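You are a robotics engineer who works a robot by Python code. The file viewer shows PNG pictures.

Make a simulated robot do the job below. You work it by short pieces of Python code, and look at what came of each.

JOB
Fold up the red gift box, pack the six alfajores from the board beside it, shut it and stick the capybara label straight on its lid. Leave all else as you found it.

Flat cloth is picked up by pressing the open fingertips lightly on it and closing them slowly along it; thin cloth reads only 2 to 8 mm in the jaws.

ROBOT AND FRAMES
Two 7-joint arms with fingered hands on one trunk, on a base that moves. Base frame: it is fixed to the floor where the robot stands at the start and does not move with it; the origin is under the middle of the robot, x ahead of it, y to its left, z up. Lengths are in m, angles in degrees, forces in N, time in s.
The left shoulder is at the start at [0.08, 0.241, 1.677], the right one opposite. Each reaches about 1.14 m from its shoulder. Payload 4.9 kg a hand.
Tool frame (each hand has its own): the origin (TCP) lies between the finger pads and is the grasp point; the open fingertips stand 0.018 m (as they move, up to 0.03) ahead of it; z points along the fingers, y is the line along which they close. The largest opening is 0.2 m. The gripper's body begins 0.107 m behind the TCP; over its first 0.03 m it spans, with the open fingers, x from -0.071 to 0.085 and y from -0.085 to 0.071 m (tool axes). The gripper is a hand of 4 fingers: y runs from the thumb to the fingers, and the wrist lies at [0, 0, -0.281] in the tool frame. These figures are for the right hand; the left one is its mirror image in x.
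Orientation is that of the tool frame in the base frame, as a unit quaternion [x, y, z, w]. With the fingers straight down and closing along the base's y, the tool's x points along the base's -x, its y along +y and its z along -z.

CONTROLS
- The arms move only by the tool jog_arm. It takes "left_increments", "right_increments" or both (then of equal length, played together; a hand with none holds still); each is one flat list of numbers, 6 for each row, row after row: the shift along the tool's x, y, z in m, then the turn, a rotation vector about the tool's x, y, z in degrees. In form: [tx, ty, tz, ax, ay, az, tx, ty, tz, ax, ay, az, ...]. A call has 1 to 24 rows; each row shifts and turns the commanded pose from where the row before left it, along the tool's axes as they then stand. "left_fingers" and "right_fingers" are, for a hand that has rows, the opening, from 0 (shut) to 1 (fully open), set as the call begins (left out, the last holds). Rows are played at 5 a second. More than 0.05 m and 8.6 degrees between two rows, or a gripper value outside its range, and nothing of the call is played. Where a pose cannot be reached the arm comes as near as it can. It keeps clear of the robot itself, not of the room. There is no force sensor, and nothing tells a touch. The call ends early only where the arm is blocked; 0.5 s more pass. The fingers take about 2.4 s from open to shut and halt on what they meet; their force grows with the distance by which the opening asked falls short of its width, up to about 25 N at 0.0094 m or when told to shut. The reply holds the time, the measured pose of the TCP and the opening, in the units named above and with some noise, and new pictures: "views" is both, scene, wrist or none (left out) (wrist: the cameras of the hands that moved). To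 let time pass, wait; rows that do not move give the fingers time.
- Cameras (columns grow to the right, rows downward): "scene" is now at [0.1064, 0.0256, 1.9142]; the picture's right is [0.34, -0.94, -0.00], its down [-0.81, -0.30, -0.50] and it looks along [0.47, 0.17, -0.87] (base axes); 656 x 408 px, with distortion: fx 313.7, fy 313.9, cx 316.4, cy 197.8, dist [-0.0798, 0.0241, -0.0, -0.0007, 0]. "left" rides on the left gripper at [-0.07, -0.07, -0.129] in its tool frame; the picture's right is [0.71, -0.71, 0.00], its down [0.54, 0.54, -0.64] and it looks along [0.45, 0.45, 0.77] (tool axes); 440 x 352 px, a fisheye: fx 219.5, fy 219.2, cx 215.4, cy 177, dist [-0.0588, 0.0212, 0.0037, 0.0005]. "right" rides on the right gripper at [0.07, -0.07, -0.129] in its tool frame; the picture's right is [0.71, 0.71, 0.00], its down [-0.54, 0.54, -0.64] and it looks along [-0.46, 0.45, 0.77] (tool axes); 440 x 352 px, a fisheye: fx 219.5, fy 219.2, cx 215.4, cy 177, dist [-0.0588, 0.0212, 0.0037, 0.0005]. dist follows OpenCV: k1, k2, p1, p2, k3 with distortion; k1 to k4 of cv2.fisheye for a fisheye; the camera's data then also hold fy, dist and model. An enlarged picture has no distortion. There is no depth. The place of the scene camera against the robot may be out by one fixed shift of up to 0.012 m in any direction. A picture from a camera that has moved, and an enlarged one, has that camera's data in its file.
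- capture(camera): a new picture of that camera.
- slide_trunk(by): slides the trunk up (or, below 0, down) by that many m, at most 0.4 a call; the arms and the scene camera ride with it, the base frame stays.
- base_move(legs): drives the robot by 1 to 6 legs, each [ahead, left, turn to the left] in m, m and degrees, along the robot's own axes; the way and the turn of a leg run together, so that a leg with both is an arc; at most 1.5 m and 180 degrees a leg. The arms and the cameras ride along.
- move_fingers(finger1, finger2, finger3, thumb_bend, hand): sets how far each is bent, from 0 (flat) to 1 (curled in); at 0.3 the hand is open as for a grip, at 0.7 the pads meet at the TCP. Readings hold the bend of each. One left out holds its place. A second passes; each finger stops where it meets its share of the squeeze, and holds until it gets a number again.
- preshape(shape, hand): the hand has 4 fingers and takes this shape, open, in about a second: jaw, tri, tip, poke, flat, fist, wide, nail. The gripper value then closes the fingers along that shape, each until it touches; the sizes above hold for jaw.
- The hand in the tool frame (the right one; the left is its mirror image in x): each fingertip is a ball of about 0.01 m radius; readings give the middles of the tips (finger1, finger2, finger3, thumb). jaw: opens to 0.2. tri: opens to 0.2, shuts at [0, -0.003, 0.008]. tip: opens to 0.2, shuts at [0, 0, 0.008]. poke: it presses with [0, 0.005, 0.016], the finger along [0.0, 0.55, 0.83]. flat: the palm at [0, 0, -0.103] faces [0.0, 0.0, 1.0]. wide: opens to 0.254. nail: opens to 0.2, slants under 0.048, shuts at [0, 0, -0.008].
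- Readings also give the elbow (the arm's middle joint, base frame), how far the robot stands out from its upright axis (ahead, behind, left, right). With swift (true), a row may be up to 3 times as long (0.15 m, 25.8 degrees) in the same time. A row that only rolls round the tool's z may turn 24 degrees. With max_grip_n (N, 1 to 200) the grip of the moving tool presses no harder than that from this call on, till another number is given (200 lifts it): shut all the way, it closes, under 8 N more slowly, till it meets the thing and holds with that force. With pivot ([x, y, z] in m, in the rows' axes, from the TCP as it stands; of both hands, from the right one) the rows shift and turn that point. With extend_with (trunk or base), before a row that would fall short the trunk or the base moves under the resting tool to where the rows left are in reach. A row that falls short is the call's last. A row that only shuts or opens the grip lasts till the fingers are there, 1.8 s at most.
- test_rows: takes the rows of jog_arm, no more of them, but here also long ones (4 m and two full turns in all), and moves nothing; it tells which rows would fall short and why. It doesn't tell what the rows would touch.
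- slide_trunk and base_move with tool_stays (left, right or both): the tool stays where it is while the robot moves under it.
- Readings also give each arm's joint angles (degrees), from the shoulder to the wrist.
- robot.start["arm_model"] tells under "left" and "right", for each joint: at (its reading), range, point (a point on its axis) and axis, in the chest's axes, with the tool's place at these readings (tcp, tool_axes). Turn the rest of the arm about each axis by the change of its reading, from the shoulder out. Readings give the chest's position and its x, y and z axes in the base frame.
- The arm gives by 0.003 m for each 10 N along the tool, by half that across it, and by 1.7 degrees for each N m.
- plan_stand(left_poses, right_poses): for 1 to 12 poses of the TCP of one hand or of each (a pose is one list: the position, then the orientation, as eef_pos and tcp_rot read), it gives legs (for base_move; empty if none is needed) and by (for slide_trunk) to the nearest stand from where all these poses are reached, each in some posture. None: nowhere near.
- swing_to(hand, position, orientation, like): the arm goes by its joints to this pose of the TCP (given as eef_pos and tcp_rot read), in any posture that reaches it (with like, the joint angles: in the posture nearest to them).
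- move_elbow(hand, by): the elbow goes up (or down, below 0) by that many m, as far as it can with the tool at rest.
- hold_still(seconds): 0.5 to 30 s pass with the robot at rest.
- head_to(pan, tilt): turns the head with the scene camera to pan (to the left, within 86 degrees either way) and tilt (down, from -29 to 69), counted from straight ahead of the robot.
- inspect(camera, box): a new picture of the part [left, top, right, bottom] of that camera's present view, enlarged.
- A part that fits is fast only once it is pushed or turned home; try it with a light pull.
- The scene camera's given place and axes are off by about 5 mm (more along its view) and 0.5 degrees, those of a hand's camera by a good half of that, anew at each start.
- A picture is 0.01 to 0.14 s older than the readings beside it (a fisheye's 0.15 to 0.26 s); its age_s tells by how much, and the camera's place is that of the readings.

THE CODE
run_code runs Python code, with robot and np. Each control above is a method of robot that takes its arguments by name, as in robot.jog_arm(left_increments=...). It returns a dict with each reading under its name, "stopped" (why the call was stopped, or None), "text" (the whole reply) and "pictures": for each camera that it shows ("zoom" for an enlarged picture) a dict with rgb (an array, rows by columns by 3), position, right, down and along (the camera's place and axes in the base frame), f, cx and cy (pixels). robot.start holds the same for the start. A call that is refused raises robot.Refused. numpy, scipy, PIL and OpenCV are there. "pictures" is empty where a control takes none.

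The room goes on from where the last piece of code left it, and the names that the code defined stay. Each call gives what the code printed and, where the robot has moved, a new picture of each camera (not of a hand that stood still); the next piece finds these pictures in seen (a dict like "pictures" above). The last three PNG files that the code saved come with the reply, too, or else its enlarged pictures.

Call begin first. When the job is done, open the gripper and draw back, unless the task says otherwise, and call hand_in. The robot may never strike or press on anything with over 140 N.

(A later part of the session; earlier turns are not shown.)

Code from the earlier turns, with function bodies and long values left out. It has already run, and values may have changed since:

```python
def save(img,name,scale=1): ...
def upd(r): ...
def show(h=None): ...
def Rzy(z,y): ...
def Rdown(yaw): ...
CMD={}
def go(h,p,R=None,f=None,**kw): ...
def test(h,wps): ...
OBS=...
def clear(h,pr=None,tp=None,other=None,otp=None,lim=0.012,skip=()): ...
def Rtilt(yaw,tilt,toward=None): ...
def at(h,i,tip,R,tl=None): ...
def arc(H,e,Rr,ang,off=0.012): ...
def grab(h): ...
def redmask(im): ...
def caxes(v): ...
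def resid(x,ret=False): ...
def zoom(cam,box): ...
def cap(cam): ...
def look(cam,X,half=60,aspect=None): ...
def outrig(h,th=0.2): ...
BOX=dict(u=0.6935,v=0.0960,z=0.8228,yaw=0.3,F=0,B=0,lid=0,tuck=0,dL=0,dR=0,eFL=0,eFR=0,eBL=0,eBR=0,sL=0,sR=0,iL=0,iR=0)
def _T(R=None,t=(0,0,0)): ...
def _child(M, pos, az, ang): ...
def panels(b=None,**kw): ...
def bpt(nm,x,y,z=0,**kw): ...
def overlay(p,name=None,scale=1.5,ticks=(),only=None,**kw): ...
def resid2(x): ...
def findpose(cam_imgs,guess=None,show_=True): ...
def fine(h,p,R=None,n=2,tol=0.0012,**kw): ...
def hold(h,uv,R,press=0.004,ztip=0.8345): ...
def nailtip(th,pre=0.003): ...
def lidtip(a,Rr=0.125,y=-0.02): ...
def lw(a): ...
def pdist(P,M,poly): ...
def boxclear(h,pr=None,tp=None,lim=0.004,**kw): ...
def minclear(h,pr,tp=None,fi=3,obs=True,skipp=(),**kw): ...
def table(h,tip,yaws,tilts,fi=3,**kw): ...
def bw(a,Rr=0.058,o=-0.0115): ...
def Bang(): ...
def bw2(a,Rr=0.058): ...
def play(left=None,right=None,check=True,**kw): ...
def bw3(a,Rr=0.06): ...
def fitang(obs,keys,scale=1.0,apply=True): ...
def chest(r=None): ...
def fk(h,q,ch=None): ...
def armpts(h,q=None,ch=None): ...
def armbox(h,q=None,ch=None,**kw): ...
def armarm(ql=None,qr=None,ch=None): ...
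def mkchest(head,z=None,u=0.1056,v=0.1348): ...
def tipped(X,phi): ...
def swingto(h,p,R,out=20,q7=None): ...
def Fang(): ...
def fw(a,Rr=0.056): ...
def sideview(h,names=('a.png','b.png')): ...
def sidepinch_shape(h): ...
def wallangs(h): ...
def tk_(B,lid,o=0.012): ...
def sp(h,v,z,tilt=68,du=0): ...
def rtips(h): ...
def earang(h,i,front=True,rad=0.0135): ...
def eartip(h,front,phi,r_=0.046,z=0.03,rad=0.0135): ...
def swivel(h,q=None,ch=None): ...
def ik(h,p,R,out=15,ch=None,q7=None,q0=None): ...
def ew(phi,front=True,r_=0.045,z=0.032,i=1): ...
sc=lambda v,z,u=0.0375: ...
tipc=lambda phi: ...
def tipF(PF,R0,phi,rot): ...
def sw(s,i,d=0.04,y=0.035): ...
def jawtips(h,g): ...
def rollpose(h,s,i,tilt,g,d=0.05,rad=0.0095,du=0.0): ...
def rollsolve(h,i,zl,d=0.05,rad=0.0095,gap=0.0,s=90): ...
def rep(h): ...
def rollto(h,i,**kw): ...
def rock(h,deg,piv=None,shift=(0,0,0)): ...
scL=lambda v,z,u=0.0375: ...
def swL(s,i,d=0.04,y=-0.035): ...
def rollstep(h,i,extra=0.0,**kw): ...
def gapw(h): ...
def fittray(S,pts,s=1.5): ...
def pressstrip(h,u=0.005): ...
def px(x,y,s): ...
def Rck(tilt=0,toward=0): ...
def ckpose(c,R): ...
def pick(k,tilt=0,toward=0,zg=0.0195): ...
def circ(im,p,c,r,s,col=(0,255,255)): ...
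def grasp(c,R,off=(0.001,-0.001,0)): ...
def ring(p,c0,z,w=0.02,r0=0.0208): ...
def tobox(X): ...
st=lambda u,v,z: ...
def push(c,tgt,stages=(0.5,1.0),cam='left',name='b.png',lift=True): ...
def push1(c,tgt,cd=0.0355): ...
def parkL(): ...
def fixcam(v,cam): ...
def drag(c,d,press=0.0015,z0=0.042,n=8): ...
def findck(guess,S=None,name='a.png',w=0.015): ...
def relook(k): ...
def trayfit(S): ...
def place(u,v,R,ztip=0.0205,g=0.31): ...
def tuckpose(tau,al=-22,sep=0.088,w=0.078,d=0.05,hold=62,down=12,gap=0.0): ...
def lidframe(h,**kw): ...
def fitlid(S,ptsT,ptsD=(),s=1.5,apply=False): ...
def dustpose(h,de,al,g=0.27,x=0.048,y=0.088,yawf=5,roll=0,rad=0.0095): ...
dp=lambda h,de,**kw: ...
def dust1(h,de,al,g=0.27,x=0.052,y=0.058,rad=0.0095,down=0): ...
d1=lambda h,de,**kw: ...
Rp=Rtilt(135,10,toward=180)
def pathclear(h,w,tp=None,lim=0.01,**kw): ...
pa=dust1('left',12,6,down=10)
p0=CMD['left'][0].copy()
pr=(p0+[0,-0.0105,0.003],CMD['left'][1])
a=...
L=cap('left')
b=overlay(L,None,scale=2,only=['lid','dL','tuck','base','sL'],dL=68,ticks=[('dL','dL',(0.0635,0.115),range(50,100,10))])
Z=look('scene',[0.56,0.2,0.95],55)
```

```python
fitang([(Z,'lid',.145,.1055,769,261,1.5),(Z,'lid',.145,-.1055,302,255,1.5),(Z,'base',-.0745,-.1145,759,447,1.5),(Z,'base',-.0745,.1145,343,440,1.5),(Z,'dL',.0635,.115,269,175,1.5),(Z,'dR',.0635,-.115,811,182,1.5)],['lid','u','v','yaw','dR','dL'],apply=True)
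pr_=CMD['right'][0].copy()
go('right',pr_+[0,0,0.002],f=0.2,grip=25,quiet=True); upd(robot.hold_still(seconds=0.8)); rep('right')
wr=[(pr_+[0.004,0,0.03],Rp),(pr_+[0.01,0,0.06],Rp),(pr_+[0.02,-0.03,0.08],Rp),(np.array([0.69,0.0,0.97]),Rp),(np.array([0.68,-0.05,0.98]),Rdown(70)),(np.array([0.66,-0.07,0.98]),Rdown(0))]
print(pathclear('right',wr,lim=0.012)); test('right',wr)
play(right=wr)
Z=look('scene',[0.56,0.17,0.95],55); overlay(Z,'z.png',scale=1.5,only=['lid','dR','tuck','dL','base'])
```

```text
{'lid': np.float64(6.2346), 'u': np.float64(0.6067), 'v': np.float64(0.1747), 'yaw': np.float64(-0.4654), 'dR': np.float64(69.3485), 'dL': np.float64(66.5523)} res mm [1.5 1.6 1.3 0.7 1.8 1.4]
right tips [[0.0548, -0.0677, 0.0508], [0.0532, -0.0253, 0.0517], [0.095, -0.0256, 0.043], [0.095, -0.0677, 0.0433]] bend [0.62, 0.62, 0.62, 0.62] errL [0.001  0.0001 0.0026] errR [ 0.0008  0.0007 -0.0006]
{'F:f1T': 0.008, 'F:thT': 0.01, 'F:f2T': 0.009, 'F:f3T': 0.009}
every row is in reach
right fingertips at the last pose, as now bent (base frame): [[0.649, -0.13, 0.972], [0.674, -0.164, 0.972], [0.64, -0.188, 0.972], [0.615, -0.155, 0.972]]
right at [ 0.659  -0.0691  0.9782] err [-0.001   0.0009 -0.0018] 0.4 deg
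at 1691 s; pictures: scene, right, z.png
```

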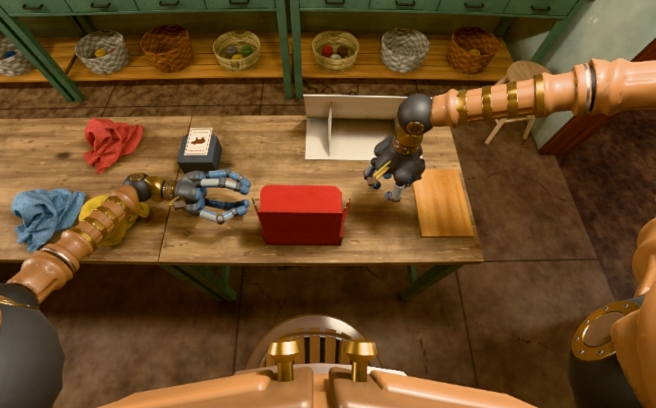

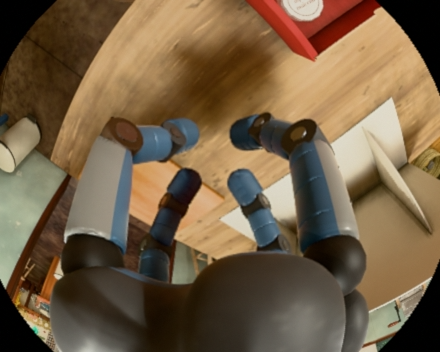

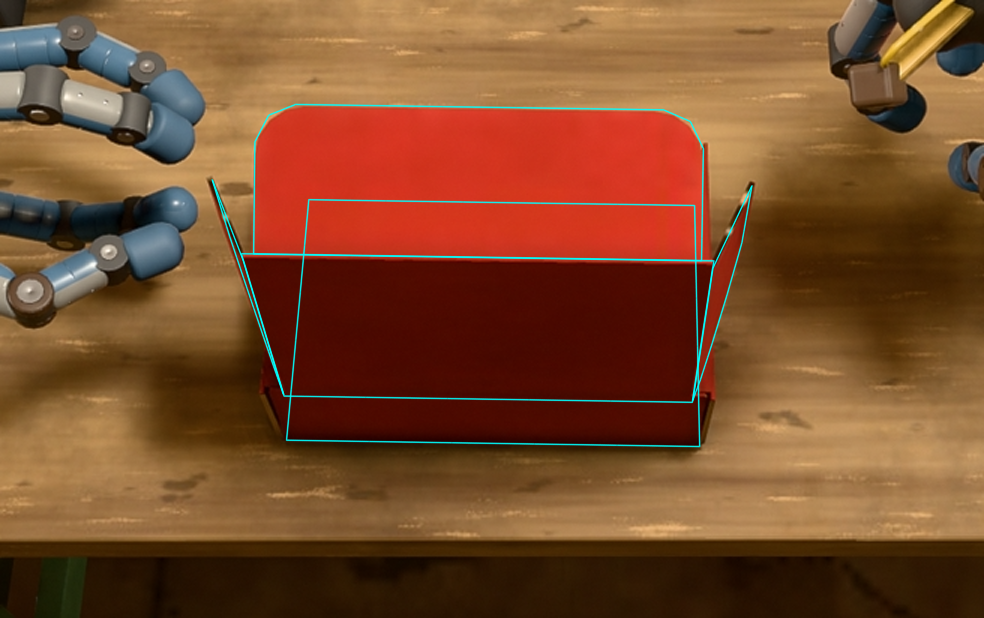

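```python
def lidpose(h,al,lat=None,k=20,de=97,gap=0.0,g=0.27,y0=0.098,roll=-1):
    s=1 if h=='right' else -1
    M=panels(lid=al)['lid'][0]; O=M[:3,3]; ex,ey,en=M[:3,0],M[:3,1],M[:3,2]
    out=s*ey; sep=(0.01+0.1*g)*np.sqrt(2); kk=np.radians(k)
    if lat is None:
        xf=-0.0105-gap+sep*np.cos(kk); d=np.radians(de-90)
        lat=0.1055+0.0105/np.cos(d)-xf*np.tan(d)-sep*np.sin(kk)
    T=O+ex*y0+out*lat-en*(0.0105+gap)
    z=-out*np.cos(kk)+en*np.sin(kk); e=en*np.cos(kk)+out*np.sin(kk)
    a=np.radians(45+90*roll); R=Rzy(z,e*np.cos(a)+ex*np.sin(a))
    return (T+e*sep/2-z*0.008,R)
sep=0.037*np.sqrt(2); xf=-0.0105+sep*np.cos(np.radians(20)); print(xf,0.1055+0.0105/np.cos(np.radians(7))-xf*np.tan(np.radians(7))-sep*np.sin(np.radians(20)))
for h in ('right','left'):
  for roll in (-1,-2):
    print(h,roll)
    for al,k,lat,de in ((6,20,0.13,68),(6,20,None,97),(25,20,None,97),(48,20,None,97),(48,45,0.0934,90),(70,45,0.0934,90)):
        pr=lidpose(h,al,lat,k,roll=roll,gap=0.003 if al==6 else 0)
        q,e,ea=ik(h,pr[0],pr[1],30)
        print(' ',al,k,q.round(0),round(e,4),round(ea,1),boxclear(h,pr,jawtips(h,0.27),lim=0.004,lid=al,dR=de,dL=de),clear(h,pr,jawtips(h,0.27)))
show()
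```

```text
0.03867026380476193 0.09343422937010055
right -1
  6 20 [ -32.  -27.   34.  104.  -74.   71. -138.] 0.0 0.0 {} {}
  6 20 [ -36.  -28.   31.  105.  -74.   64. -139.] 0.0 0.0 {'lid:thT': 0.002, 'lid:f3T': 0.002, 'dR:f1T': -0.001, 'dR:f2T': -0.001} {}
  25 20 [ -46.  -25.   40.  104.  -80.   63. -114.] 0.0 0.0 {'lid:thT': -0.001, 'lid:f3T': -0.001, 'dR:f1T': -0.001, 'dR:f2T': -0.001} {}
  48 20 [-61. -22.  53. 100. -86.  67. -88.] 0.0 0.0 {'lid:thT': -0.001, 'lid:f3T': -0.001, 'dR:f1T': -0.001, 'dR:f2T': -0.001, 'sR:f2': 0.003, 'tR:f2': 0.003} {}
  48 45 [-50. -30.  35. 120.  58. -50. 123.] 0.0 0.0 {'lid:thT': -0.001, 'lid:f3T': -0.001} {}
  70 45 [ 105.   27. -123.  112.   60.  -63.  143.] 0.0001 0.0 {'lid:thT': -0.001, 'lid:f3T': -0.001} {}
right -2
  6 20 [-32. -27.  34. 104. -74.  71. -48.] 0.0 0.0 {} {}
  6 20 [-36. -28.  31. 105. -74.  64. -49.] 0.0 0.0 {'lid:f2T': 0.002, 'lid:f3T': 0.002, 'dR:f1T': -0.001, 'dR:thT': -0.001} {}
  25 20 [-46. -25.  40. 104. -80.  63. -24.] 0.0 0.0 {'lid:f2T': -0.001, 'lid:f3T': -0.001, 'dR:f1T': -0.001, 'dR:thT': -0.001} {}
  48 20 [  90.   44. -127.   99.  124.  -39.  170.] 0.0003 0.4 {'lid:f2T': -0.001, 'lid:f3T': -0.001, 'dR:f1T': -0.001, 'dR:thT': -0.001, 'sR:f1': 0.003, 'tR:f1': 0.003} {}
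  48 45 [ -50.  -30.   35.  120.   58.  -50. -147.] 0.0 0.0 {'lid:f2T': -0.001, 'lid:f3T': -0.001} {}
  70 45 [ 105.   27. -123.  112.   60.  -63. -127.] 0.0001 0.0 {'lid:f2T': -0.001, 'lid:f3T': -0.001} {}
left -1
  6 20 [ -30.  -23.   45.   99.  -75.   84. -137.] 0.0 0.0 {} {}
  6 20 [ -30.  -25.   39.  101.  -75.   79. -138.] 0.0 0.0 {'lid:thT': 0.002, 'lid:f3T': 0.002, 'dL:f1T': -0.001, 'dL:f2T': -0.001} {}
  25 20 [ -42.  -23.   48.  101.  -80.   77. -115.] 0.0 0.0 {'lid:thT': -0.001, 'lid:f3T': -0.001, 'dL:f1T': -0.001, 'dL:f2T': -0.001} {}
  48 20 [-59. -21.  62.  96. -86.  78. -91.] 0.0 0.0 {'lid:thT': -0.001, 'lid:f3T': -0.001, 'dL:f1T': -0.001, 'dL:f2T': -0.001, 'sL:f2': 0.003, 'tL:f2': 0.003} {}
  48 45 [-40. -28.  40. 118.  67. -61. 110.] 0.0 0.0 {'lid:thT': -0.001, 'lid:f3T': -0.001} {}
  70 45 [-64. -24.  61. 110.  64. -75. 131.] 0.0 0.0 {'lid:thT': -0.001, 'lid:f3T': -0.001} {}
left -2
  6 20 [-30. -23.  45.  99. -75.  84. -47.] 0.0 0.0 {} {}
  6 20 [-30. -25.  39. 101. -75.  79. -48.] 0.0 0.0 {'lid:f2T': 0.002, 'lid:f3T': 0.002, 'dL:f1T': -0.001, 'dL:thT': -0.001} {}
  25 20 [-42. -23.  48. 101. -80.  77. -25.] 0.0 0.0 {'lid:f2T': -0.001, 'lid:f3T': -0.001, 'dL:f1T': -0.001, 'dL:thT': -0.001} {}
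  48 20 [ 105.   35. -119.   96.  -71.   63.   -4.] 0.0003 0.1 {'lid:f2T': -0.001, 'lid:f3T': -0.001, 'dL:f1T': -0.001, 'dL:thT': -0.001, 'sL:f1': 0.003, 'tL:f1': 0.003} {}
  48 45 [ -40.  -28.   40.  118.   67.  -61. -160.] 0.0 0.0 {'lid:f2T': -0.001, 'lid:f3T': -0.001} {}
  70 45 [ -64.  -24.   61.  110.   64.  -75. -139.] 0.0 0.0 {'lid:f2T': -0.001, 'lid:f3T': -0.001} {}
left p [0.6272 0.3469 0.9536] z [-0.012 -0.986 -0.165] y [ 1.    -0.014  0.01 ] gap 0.0528 bend [0.59, 0.59, 0.59, 0.6] q [82.4, 46.0, -111.4, 77.8, 133.4, -74.3, -23.0]
right p [ 0.659  -0.0691  0.9782] z [ 0.    -0.003 -1.   ] y [ 1.    -0.007  0.   ] gap 0.0406 bend [0.62, 0.62, 0.62, 0.62] q [44.9, 88.2, -124.3, 114.1, 72.3, -59.9, 74.7]
at 1691 s; pictures: none, as the robot has not moved
```

```python
def seqA(h,roll):
    s=1 if h=='right' else -1
    pre=lidpose(h,6,0.16,20,gap=0.004,roll=roll)
    return [pre,lidpose(h,6,0.115,20,gap=0.004,roll=roll),lidpose(h,6,None,20,gap=0.003,roll=roll)]+[lidpose(h,a,None,20,roll=roll) for a in (15,25,35,48)]+[lidpose(h,48,0.0934,45,roll=roll),lidpose(h,70,0.0934,45,roll=roll)]
for roll in (0,-1):
    print('roll',roll)
    test('left',[(CMD['left'][0]+[0,0.05,0.02],None)]+seqA('left',roll))
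    test('right',[(np.array([0.62,-0.06,0.98]),d1('right',0)[1])]+seqA('right',roll))
print(OBS)
```

```text
roll 0
every row is in reach
left fingertips at the last pose, as now bent (base frame): [[0.677, 0.176, 0.948], [0.695, 0.21, 0.913], [0.646, 0.217, 0.894], [0.628, 0.182, 0.929]]
every row is in reach
right fingertips at the last pose, as now bent (base frame): [[0.645, -0.011, 0.942], [0.651, -0.042, 0.914], [0.612, -0.036, 0.9], [0.606, -0.005, 0.927]]
roll -1
every row is in reach
left fingertips at the last pose, as now bent (base frame): [[0.695, 0.21, 0.913], [0.646, 0.217, 0.895], [0.628, 0.182, 0.929], [0.677, 0.175, 0.947]]
every row is in reach
right fingertips at the last pose, as now bent (base frame): [[0.651, -0.042, 0.914], [0.612, -0.036, 0.899], [0.606, -0.005, 0.927], [0.645, -0.011, 0.942]]
{'table': ([0.478, -0.38, 0.77], [1.07, 2, 0.82]), 'block': ([0.785, 0.475, 0.8], [0.945, 0.605, 0.896]), 'board': ([0.556, -0.365, 0.8], [0.807, -0.191, 0.828]), 'jigback': ([1.035, -0.235, 0.8], [1.05, 0.195, 1.0]), 'rampL0': ([0.86, 0.104, 0.8], [0.89, 0.112, 0.85]), 'rampR0': ([0.86, -0.151, 0.8], [0.89, -0.143, 0.85]), 'rampL1': ([0.89, 0.104, 0.8], [0.92, 0.112, 0.875]), 'rampR1': ([0.89, -0.151, 0.8], [0.92, -0.143, 0.875]), 'rampL2': ([0.9199999999999999, 0.104, 0.8], [0.95, 0.112, 0.8999999999999999]), 'rampR2': ([0.9199999999999999, -0.151, 0.8], [0.95, -0.143, 0.8999999999999999]), 'rampL3': ([0.95, 0.104, 0.8], [0.98, 0.112, 0.9249999999999999]), 'rampR3': ([0.95, -0.151, 0.8], [0.98, -0.143, 0.9249999999999999]), 'rampL4': ([0.98, 0.104, 0.8], [1.01, 0.112, 0.95]), 'rampR4': ([0.98, -0.151, 0.8], [1.01, -0.143, 0.95]), 'rampL5': ([1.01, 0.104, 0.8], [1.04, 0.112, 0.975]), 'rampR5': ([1.01, -0.151, 0.8], [1.04, -0.143, 0.975])}
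at 1691 s; pictures: scene
```

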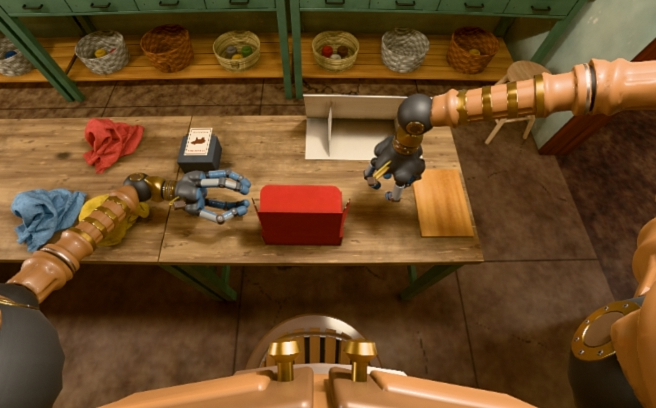

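```python
wl=[(CMD['left'][0]+[0,0.05,0.02],None),seqA('left',-1)[0]]
wr=[(np.array([0.62,-0.06,0.98]),d1('right',0)[1]),seqA('right',-1)[0]]
print(pathclear('left',wl,jawtips('left',0.27),lim=0.015),pathclear('right',wr,jawtips('right',0.27),lim=0.015))
play(left=wl,right=wr,lf=0.27,rf=0.27); upd(robot.hold_still(seconds=0.5)); show()
print(lidframe('left'),lidframe('right'))
Z=look('scene',[0.56,0.17,0.95],55); overlay(Z,'z.png',scale=1.5,only=['lid','dR','tuck','dL','base'])
L=cap('left'); Rr=cap('right')
save(np.hstack([overlay(L,None,scale=2,only=['lid','dL','tuck','sL','tL']),overlay(Rr,None,scale=2,only=['lid','dR','tuck','sR','tR'])]),'r.png')
```

```text
{} {}
left at [0.5508 0.3507 0.9906] err [ 0.0011 -0.0009 -0.0002] 0.2 deg
right at [ 0.5482 -0.0018  0.9899] err [ 0.0014 -0.0005 -0.0009] 0.4 deg
left p [0.5489 0.3504 0.9898] z [ 0.334 -0.942 -0.03 ] y [ 0.598  0.236 -0.766] gap 0.0528 bend [0.59, 0.59, 0.59, 0.6] q [106.8, 52.6, -134.2, 97.7, 149.4, -54.8, 16.6]
right p [ 0.5478 -0.0017  0.9901] z [ 0.353  0.935 -0.035] y [ 0.591 -0.252 -0.766] gap 0.0542 bend [0.59, 0.59, 0.59, 0.59] q [106.8, 49.1, -138.7, 103.0, 145.7, -45.4, 17.4]
[[-0.0214, -0.1759, 0.0332], [-0.0737, -0.1765, 0.0337], [-0.0742, -0.1574, -0.0153], [-0.0215, -0.1574, -0.015]] [[-0.021, 0.1787, 0.0349], [-0.0741, 0.1782, 0.0351], [-0.073, 0.1602, -0.0134], [-0.0218, 0.1602, -0.0139]]
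at 1696 s; pictures: scene, right, left, z.png, r.png
```

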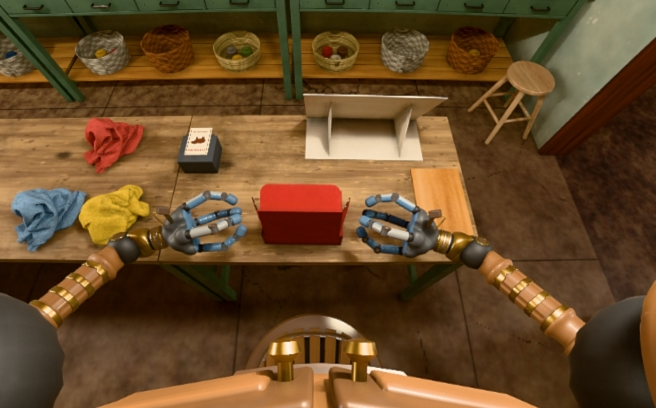

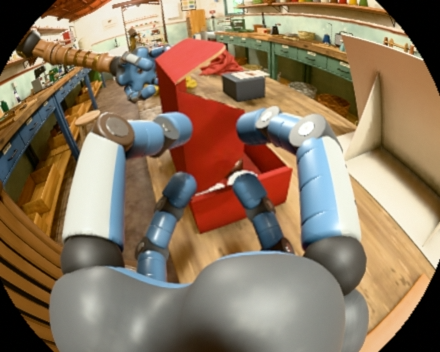

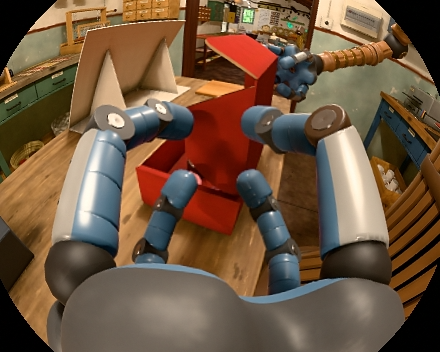

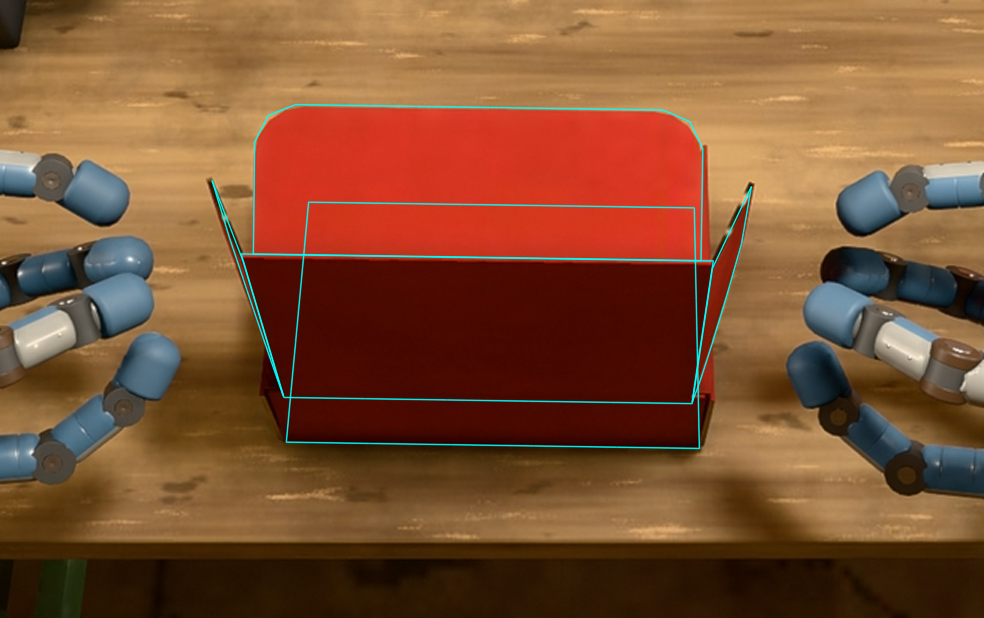

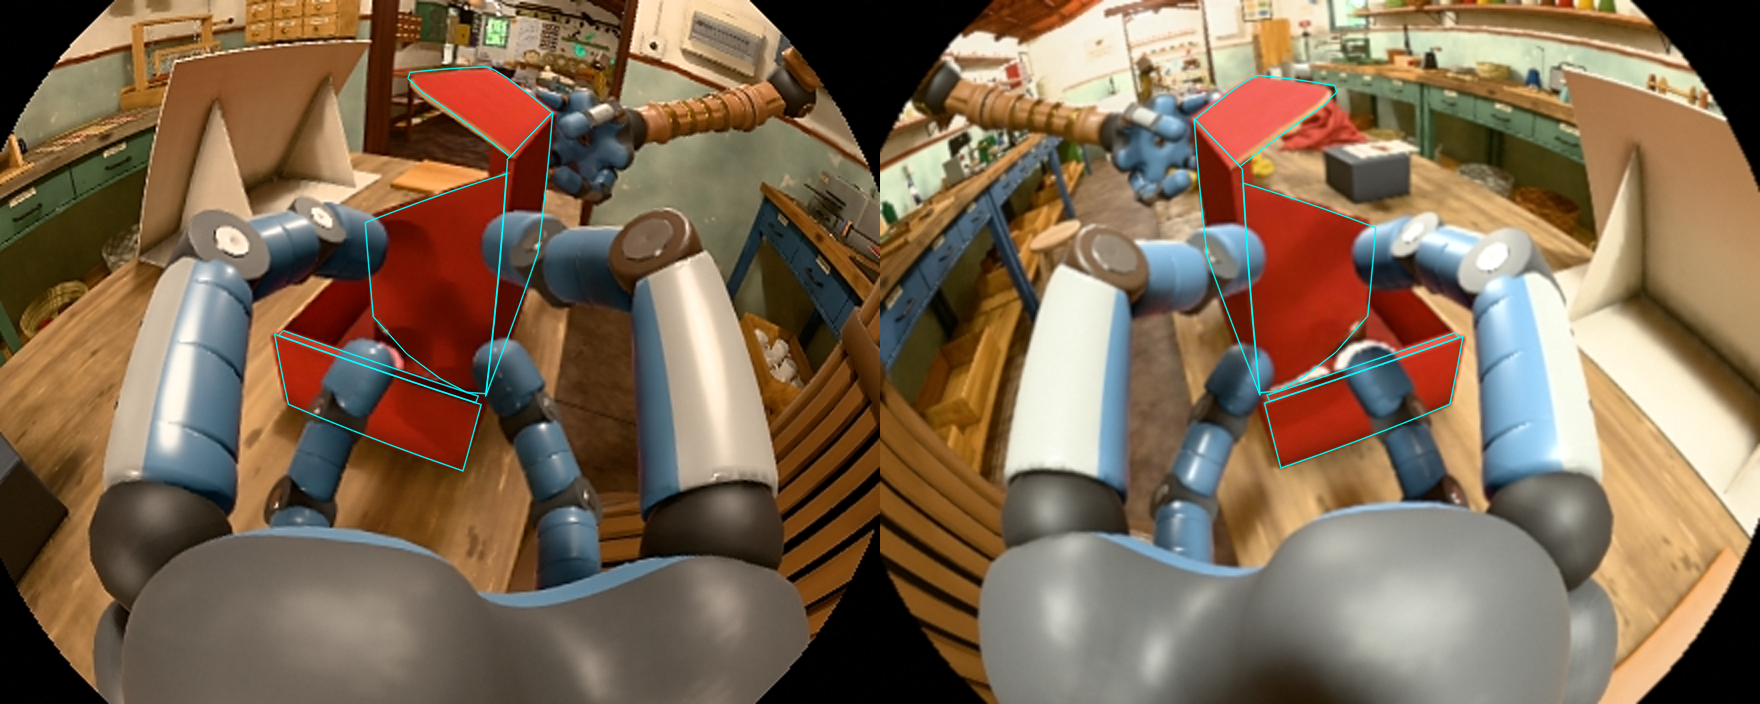

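```python
def both(fn,**kw):
    return play(left=[fn('left')],right=[fn('right')],quiet=True,**kw)
def views(only=('lid','dL','dR','tuck','sL','tL','sR','tR'),**kw):
    global L,Rr,Z
    L=cap('left'); Rr=cap('right')
    save(np.hstack([overlay(L,None,scale=2,only=[o for o in only if o[-1]!='R'],**kw),overlay(Rr,None,scale=2,only=[o for o in only if o[-1]!='L'],**kw)]),'r.png')
    Z=look('scene',[0.59,0.17,0.93],55); overlay(Z,'z.png',scale=1.5,only=['lid','dR','tuck','dL','base'],**kw)
both(lambda h: lidpose(h,6,0.118,20,gap=0.004))
both(lambda h: lidpose(h,6,0.105,20,gap=0.003),dl=0.006)
both(lambda h: lidpose(h,6,None,20,gap=0.002),dl=0.005)
upd(robot.hold_still(seconds=0.5))
print(lidframe('left'),lidframe('right')); show()
views(dL=97,dR=97)
```

```text
[[-0.0219, -0.1125, 0.0356], [-0.0736, -0.1126, 0.037], [-0.0743, -0.0933, -0.0119], [-0.0218, -0.0936, -0.0125]] [[-0.0227, 0.1102, 0.0353], [-0.0746, 0.1103, 0.0361], [-0.0735, 0.0924, -0.0123], [-0.0223, 0.0923, -0.013]]
left p [0.5516 0.2863 0.9895] z [ 0.338 -0.941 -0.03 ] y [ 0.598  0.239 -0.765] gap 0.0526 bend [0.59, 0.59, 0.59, 0.6] q [105.6, 49.8, -137.2, 101.7, 147.1, -47.3, 17.1]
right p [0.5493 0.0661 0.9895] z [ 0.354  0.934 -0.035] y [ 0.592 -0.253 -0.766] gap 0.0539 bend [0.59, 0.59, 0.59, 0.59] q [104.3, 45.5, -141.4, 105.5, 143.6, -37.8, 17.9]
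at 1701 s; pictures: scene, right, left, r.png, z.png
```

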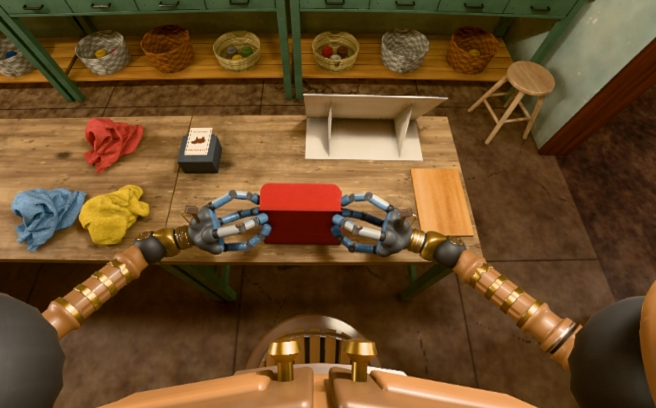

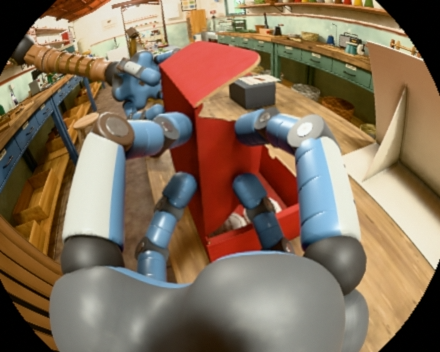

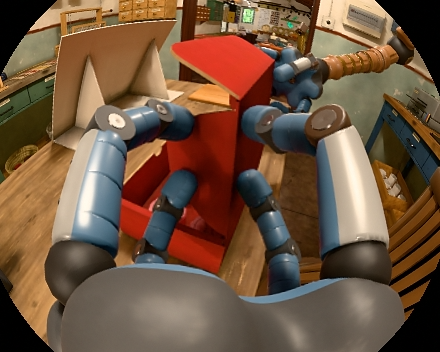

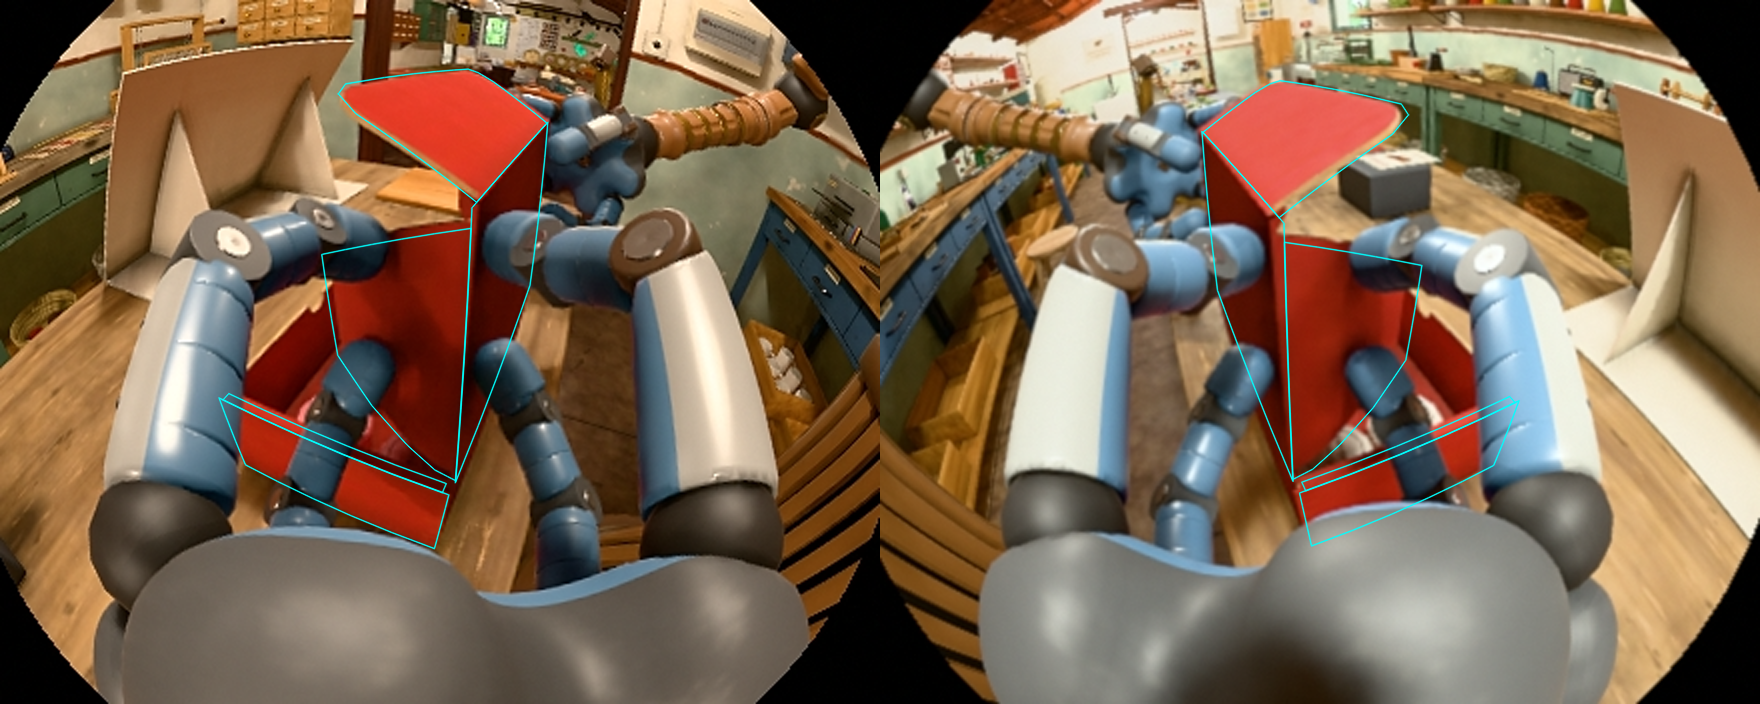

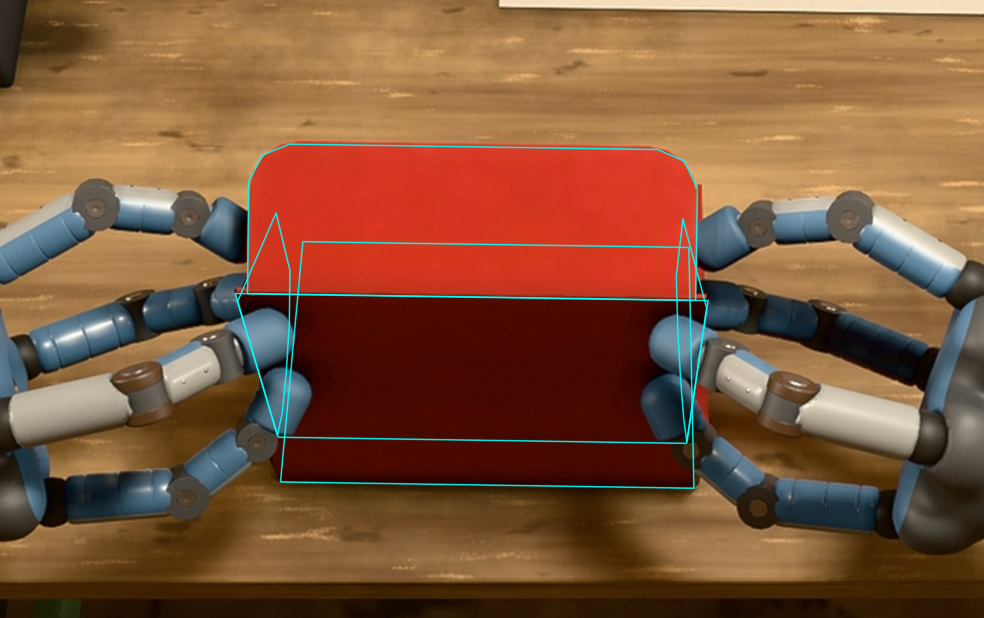

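```python
als=(10,15,20,25)
play(left=[lidpose('left',a) for a in als],right=[lidpose('right',a) for a in als],dl=0.006,da=2.5)
upd(robot.hold_still(seconds=0.5))
print(lidframe('left',lid=25),lidframe('right',lid=25)); show()
views(dL=97,dR=97,lid=25)
```

```text
left at [0.5847 0.2844 0.9788] err [ 0.0012 -0.0004  0.0003] 0.4 deg
right at [0.5831 0.066  0.9778] err [ 0.0014  0.001  -0.0007] 0.2 deg
[[-0.0205, -0.1109, 0.0387], [-0.0721, -0.1108, 0.0399], [-0.0725, -0.0917, -0.0091], [-0.0203, -0.0936, -0.0092]] [[-0.0202, 0.1102, 0.0398], [-0.0734, 0.1107, 0.0404], [-0.0723, 0.0922, -0.0085], [-0.0211, 0.0922, -0.0089]]
left p [0.5847 0.2845 0.9785] z [ 0.307 -0.942 -0.137] y [ 0.317  0.237 -0.918] gap 0.0541 bend [0.59, 0.59, 0.59, 0.59] q [95.8, 53.2, -133.9, 100.9, 148.2, -41.4, 37.5]
right p [0.5832 0.0661 0.9778] z [ 0.321  0.936 -0.146] y [ 0.31  -0.249 -0.917] gap 0.0548 bend [0.59, 0.59, 0.59, 0.59] q [92.2, 49.5, -136.3, 104.7, 145.0, -31.2, 39.6]
at 1704 s; pictures: scene, right, left, r.png, z.png
```

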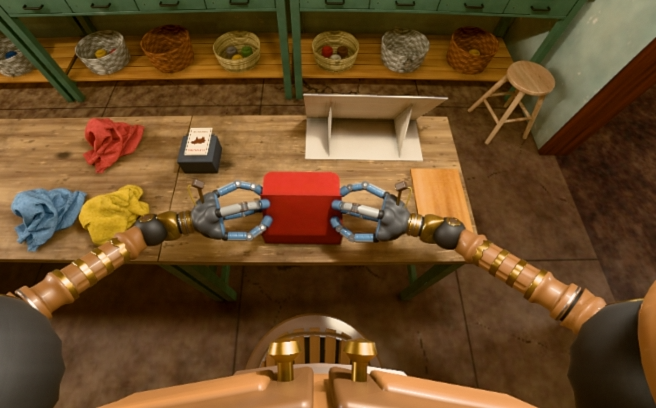

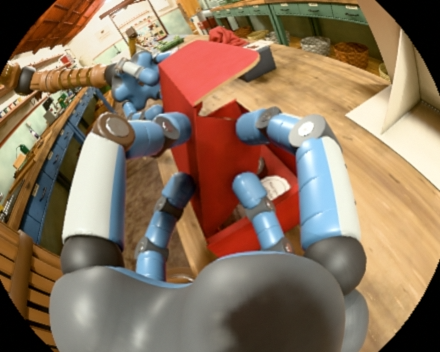

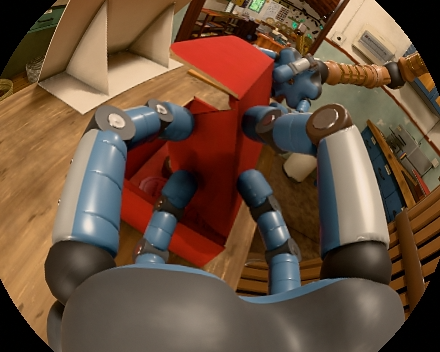

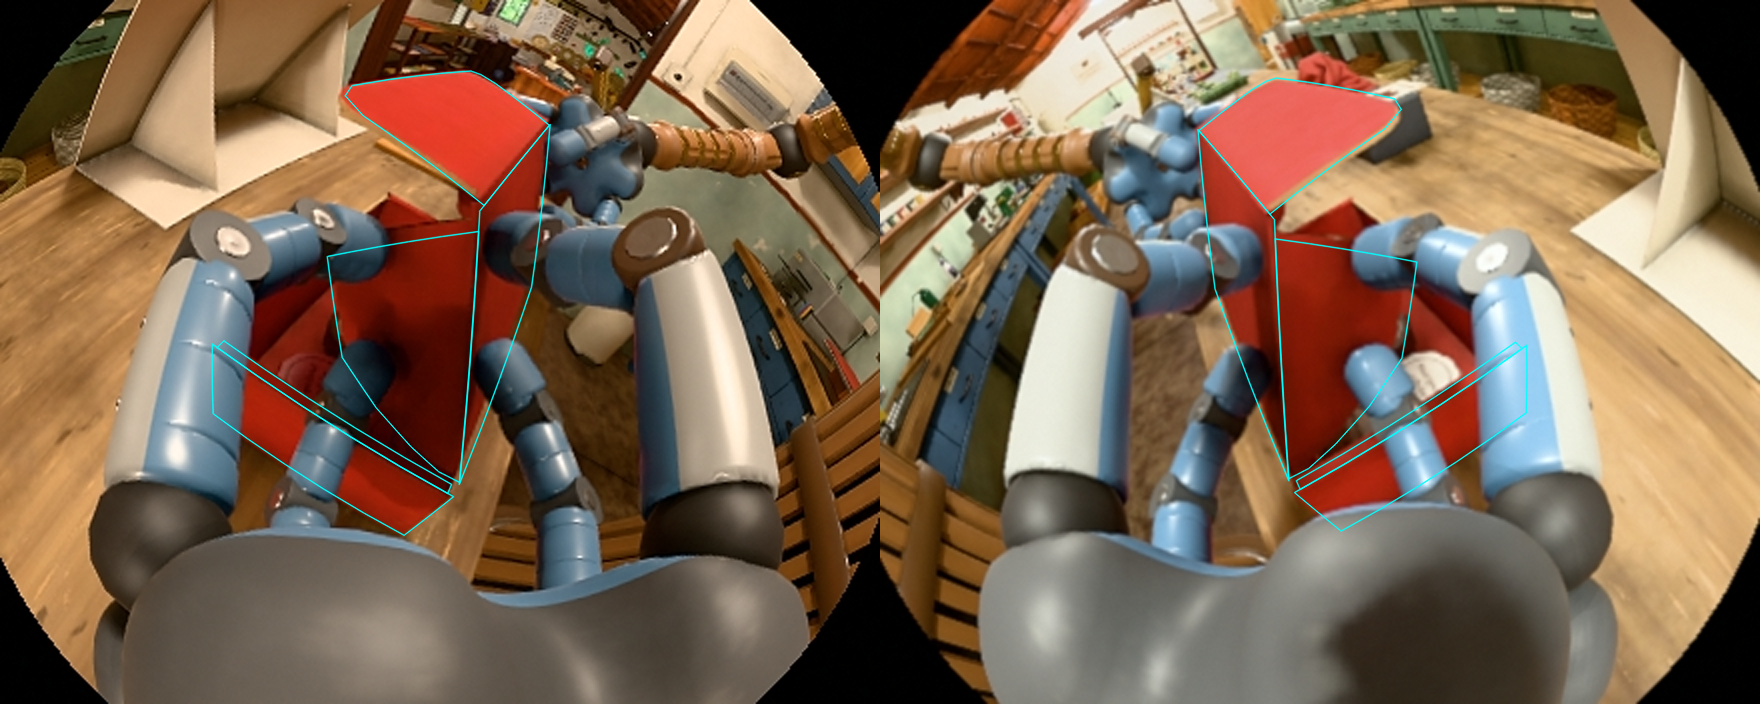

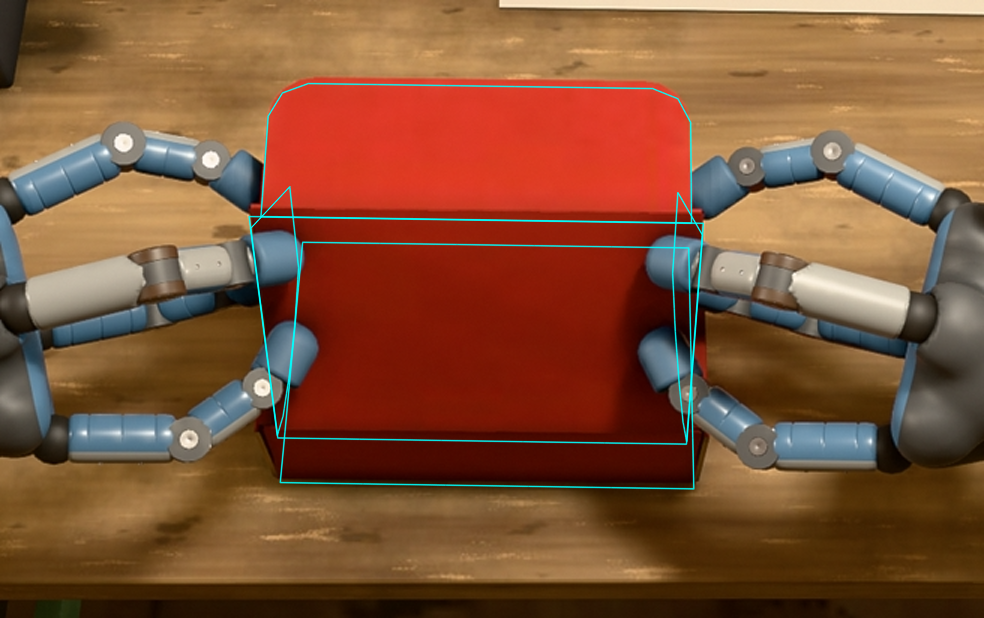

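```python
als=(30,35,40,44,47)
play(left=[lidpose('left',a) for a in als],right=[lidpose('right',a) for a in als],dl=0.006,da=2.5)
upd(robot.hold_still(seconds=0.5))
print(lidframe('left',lid=48),lidframe('right',lid=48)); rep('left'); rep('right'); show()
views(dL=97,dR=97,lid=48)
```

```text
left at [0.6126 0.2842 0.9529] err [ 0.0012 -0.0004 -0.0003] 0.6 deg
right at [0.6097 0.0654 0.9529] err [ 0.0001  0.0006 -0.0003] 0.2 deg
[[-0.0188, -0.1106, 0.0375], [-0.0717, -0.1105, 0.0384], [-0.0725, -0.0926, -0.0101], [-0.0206, -0.0938, -0.0116]] [[-0.0199, 0.1107, 0.0365], [-0.073, 0.111, 0.0378], [-0.0735, 0.0928, -0.0117], [-0.0214, 0.0927, -0.0122]]
left tips [[0.0433, 0.1106, 0.1306], [0.0049, 0.1105, 0.0942], [-0.0285, 0.0926, 0.1294], [0.0087, 0.0938, 0.1656]] bend [0.59, 0.59, 0.59, 0.59] errL [ 0.0009 -0.0004 -0.0004] errR [ 0.0001  0.0006 -0.0004]
right tips [[0.0418, -0.1107, 0.1307], [0.0035, -0.111, 0.0937], [-0.0303, -0.0928, 0.1299], [0.0077, -0.0927, 0.1655]] bend [0.59, 0.59, 0.59, 0.59] errL [ 0.0009 -0.0004 -0.0004] errR [ 0.0001  0.0006 -0.0004]
left p [0.6123 0.2841 0.9528] z [ 0.232 -0.943 -0.239] y [-0.05   0.233 -0.971] gap 0.0542 bend [0.59, 0.59, 0.59, 0.59] q [88.4, 53.1, -128.7, 96.4, 140.9, -42.5, 66.7]
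right p [0.6097 0.0654 0.9528] z [ 0.245  0.937 -0.251] y [-0.059 -0.244 -0.968] gap 0.0533 bend [0.59, 0.59, 0.59, 0.59] q [84.0, 50.3, -130.6, 100.5, 137.3, -32.2, 70.7]
at 1707 s; pictures: scene, right, left, r.png, z.png
```

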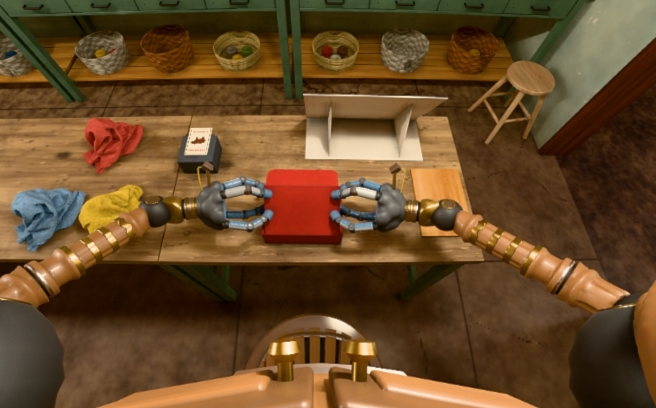

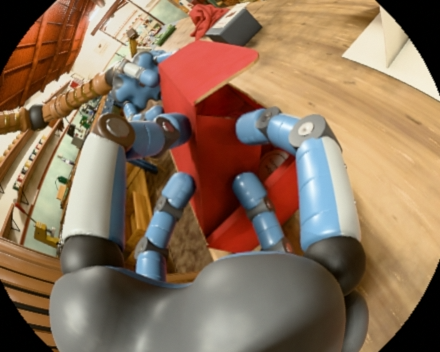

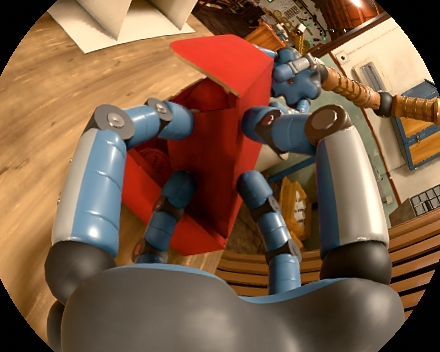

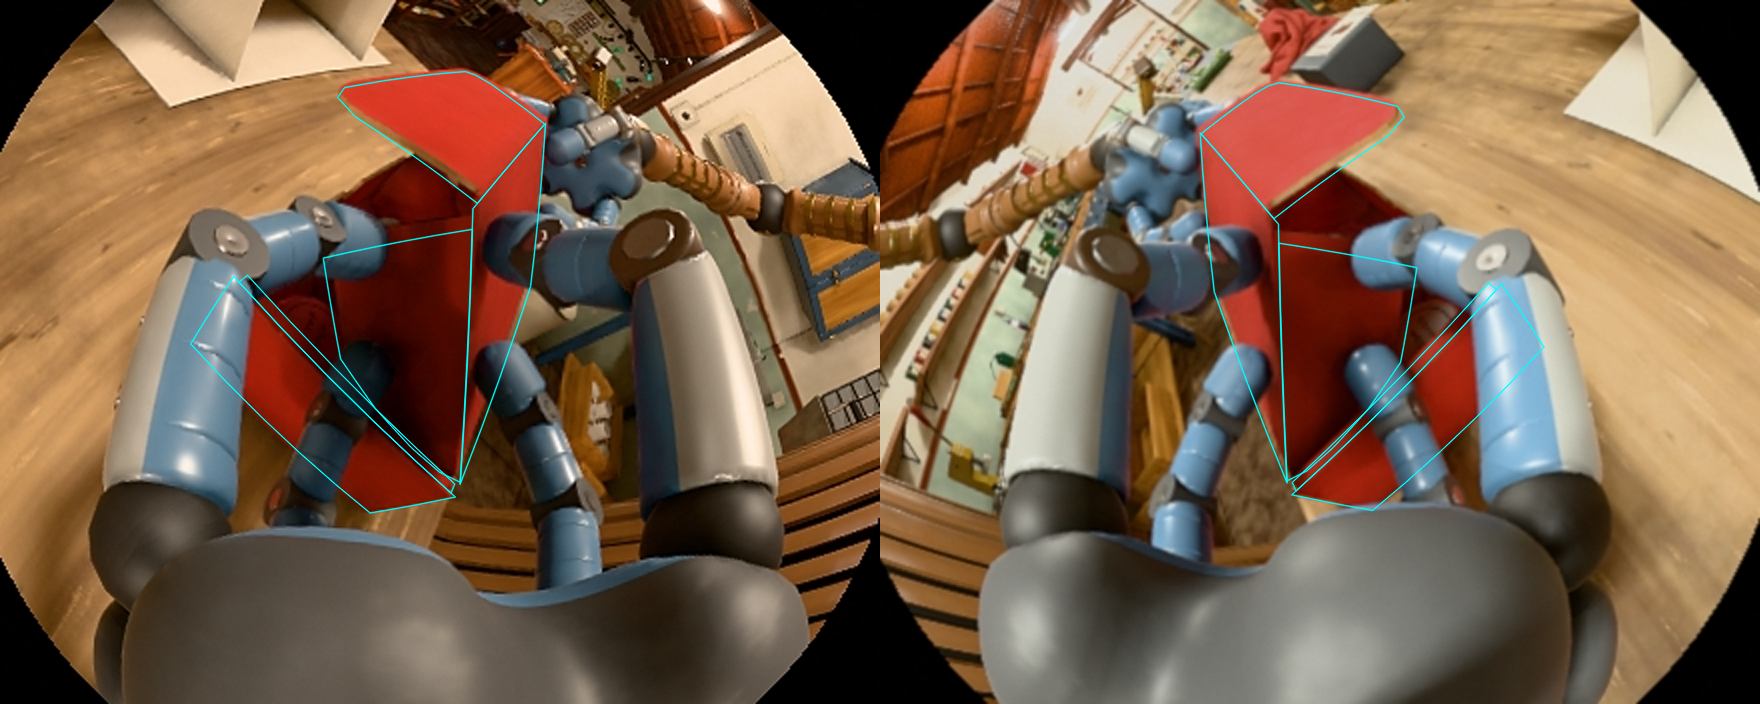

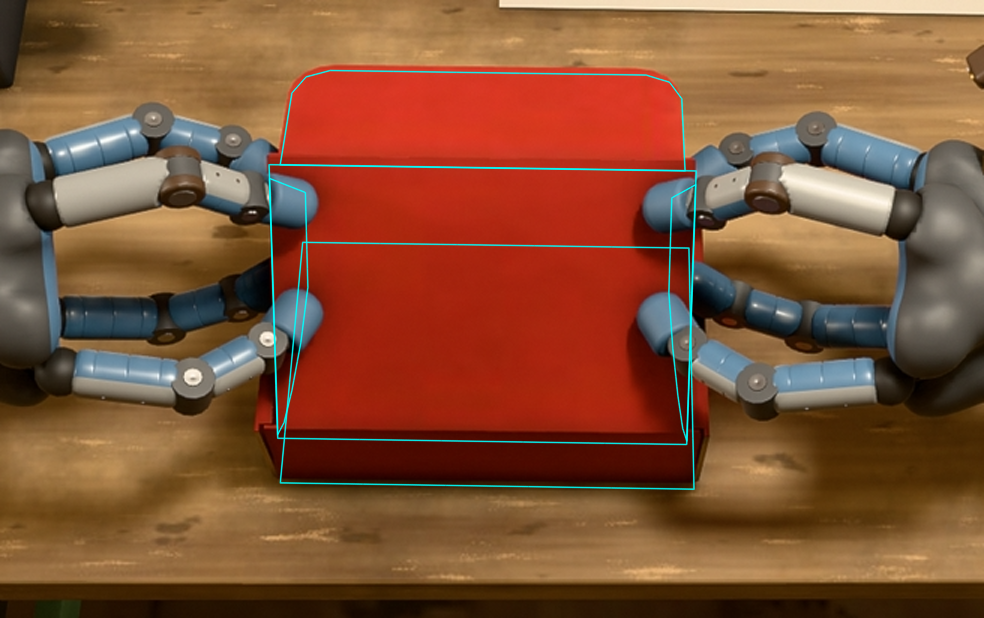

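```python
sq=((50,20),(51,28),(52,36),(55,45),(60,45))
for h in ('left','right'):
    for a,k in sq: print(h,a,k,{kk:v for kk,v in boxclear(h,lidpose(h,a,0.0934,k),jawtips(h,0.27),lim=0.006,lid=a,dL=90,dR=90).items() if kk[0] in 'sti'})
    test(h,[lidpose(h,a,0.0934,k) for a,k in sq])
play(left=[lidpose('left',a,0.0934,k) for a,k in sq],right=[lidpose('right',a,0.0934,k) for a,k in sq],dl=0.006,da=2.5)
upd(robot.hold_still(seconds=0.5))
print(lidframe('left',lid=60),lidframe('right',lid=60)); show()
views(dL=90,dR=90,lid=60)
```

```text
left 50 20 {'sL:f2': 0.001, 'sL:f2T': 0.002, 'tL:f2': 0.001, 'tL:f2T': 0.002, 'iL:f2': 0.005, 'iL:f2T': 0.004}
left 51 28 {'sL:f2T': 0.006, 'tL:f2T': 0.006}
left 52 36 {}
left 55 45 {}
left 60 45 {}
every row is in reach
left fingertips at the last pose, as now bent (base frame): [[0.689, 0.211, 0.934], [0.645, 0.217, 0.907], [0.621, 0.183, 0.939], [0.665, 0.177, 0.966]]
right 50 20 {'sR:f2': 0.001, 'sR:f2T': 0.002, 'tR:f2': 0.001, 'tR:f2T': 0.002, 'iR:f2': 0.005, 'iR:f2T': 0.004}
right 51 28 {'sR:f2T': 0.006, 'tR:f2T': 0.006}
right 52 36 {}
right 55 45 {}
right 60 45 {}
every row is in reach
right fingertips at the last pose, as now bent (base frame): [[0.652, -0.045, 0.933], [0.607, -0.038, 0.907], [0.594, 0.001, 0.939], [0.639, -0.006, 0.965]]
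left at [0.6192 0.2909 0.9426] err [ 0.0011 -0.0013  0.0009] 0.4 deg
right at [0.6174 0.0581 0.9418] err [0.0011 0.001  0.0001] 0.3 deg
[[-0.0198, -0.1285, 0.0258], [-0.0715, -0.1289, 0.0267], [-0.0707, -0.0922, -0.01], [-0.0193, -0.093, -0.0103]] [[-0.0194, 0.1292, 0.0269], [-0.0725, 0.1294, 0.0273], [-0.0717, 0.0928, -0.0092], [-0.0197, 0.0915, -0.0085]]
left p [0.6194 0.291  0.9423] z [ 0.357 -0.711 -0.605] y [-0.354  0.497 -0.792] gap 0.0547 bend [0.59, 0.59, 0.6, 0.59] q [68.3, 77.3, -142.1, 114.7, 137.5, 3.2, 98.8]
right p [0.6175 0.0582 0.9415] z [ 0.368  0.703 -0.609] y [-0.361 -0.495 -0.79 ] gap 0.0531 bend [0.59, 0.59, 0.59, 0.6] q [57.3, 75.9, -142.8, 117.0, 149.2, 15.4, 92.9]
at 1711 s; pictures: scene, right, left, r.png, z.png
```

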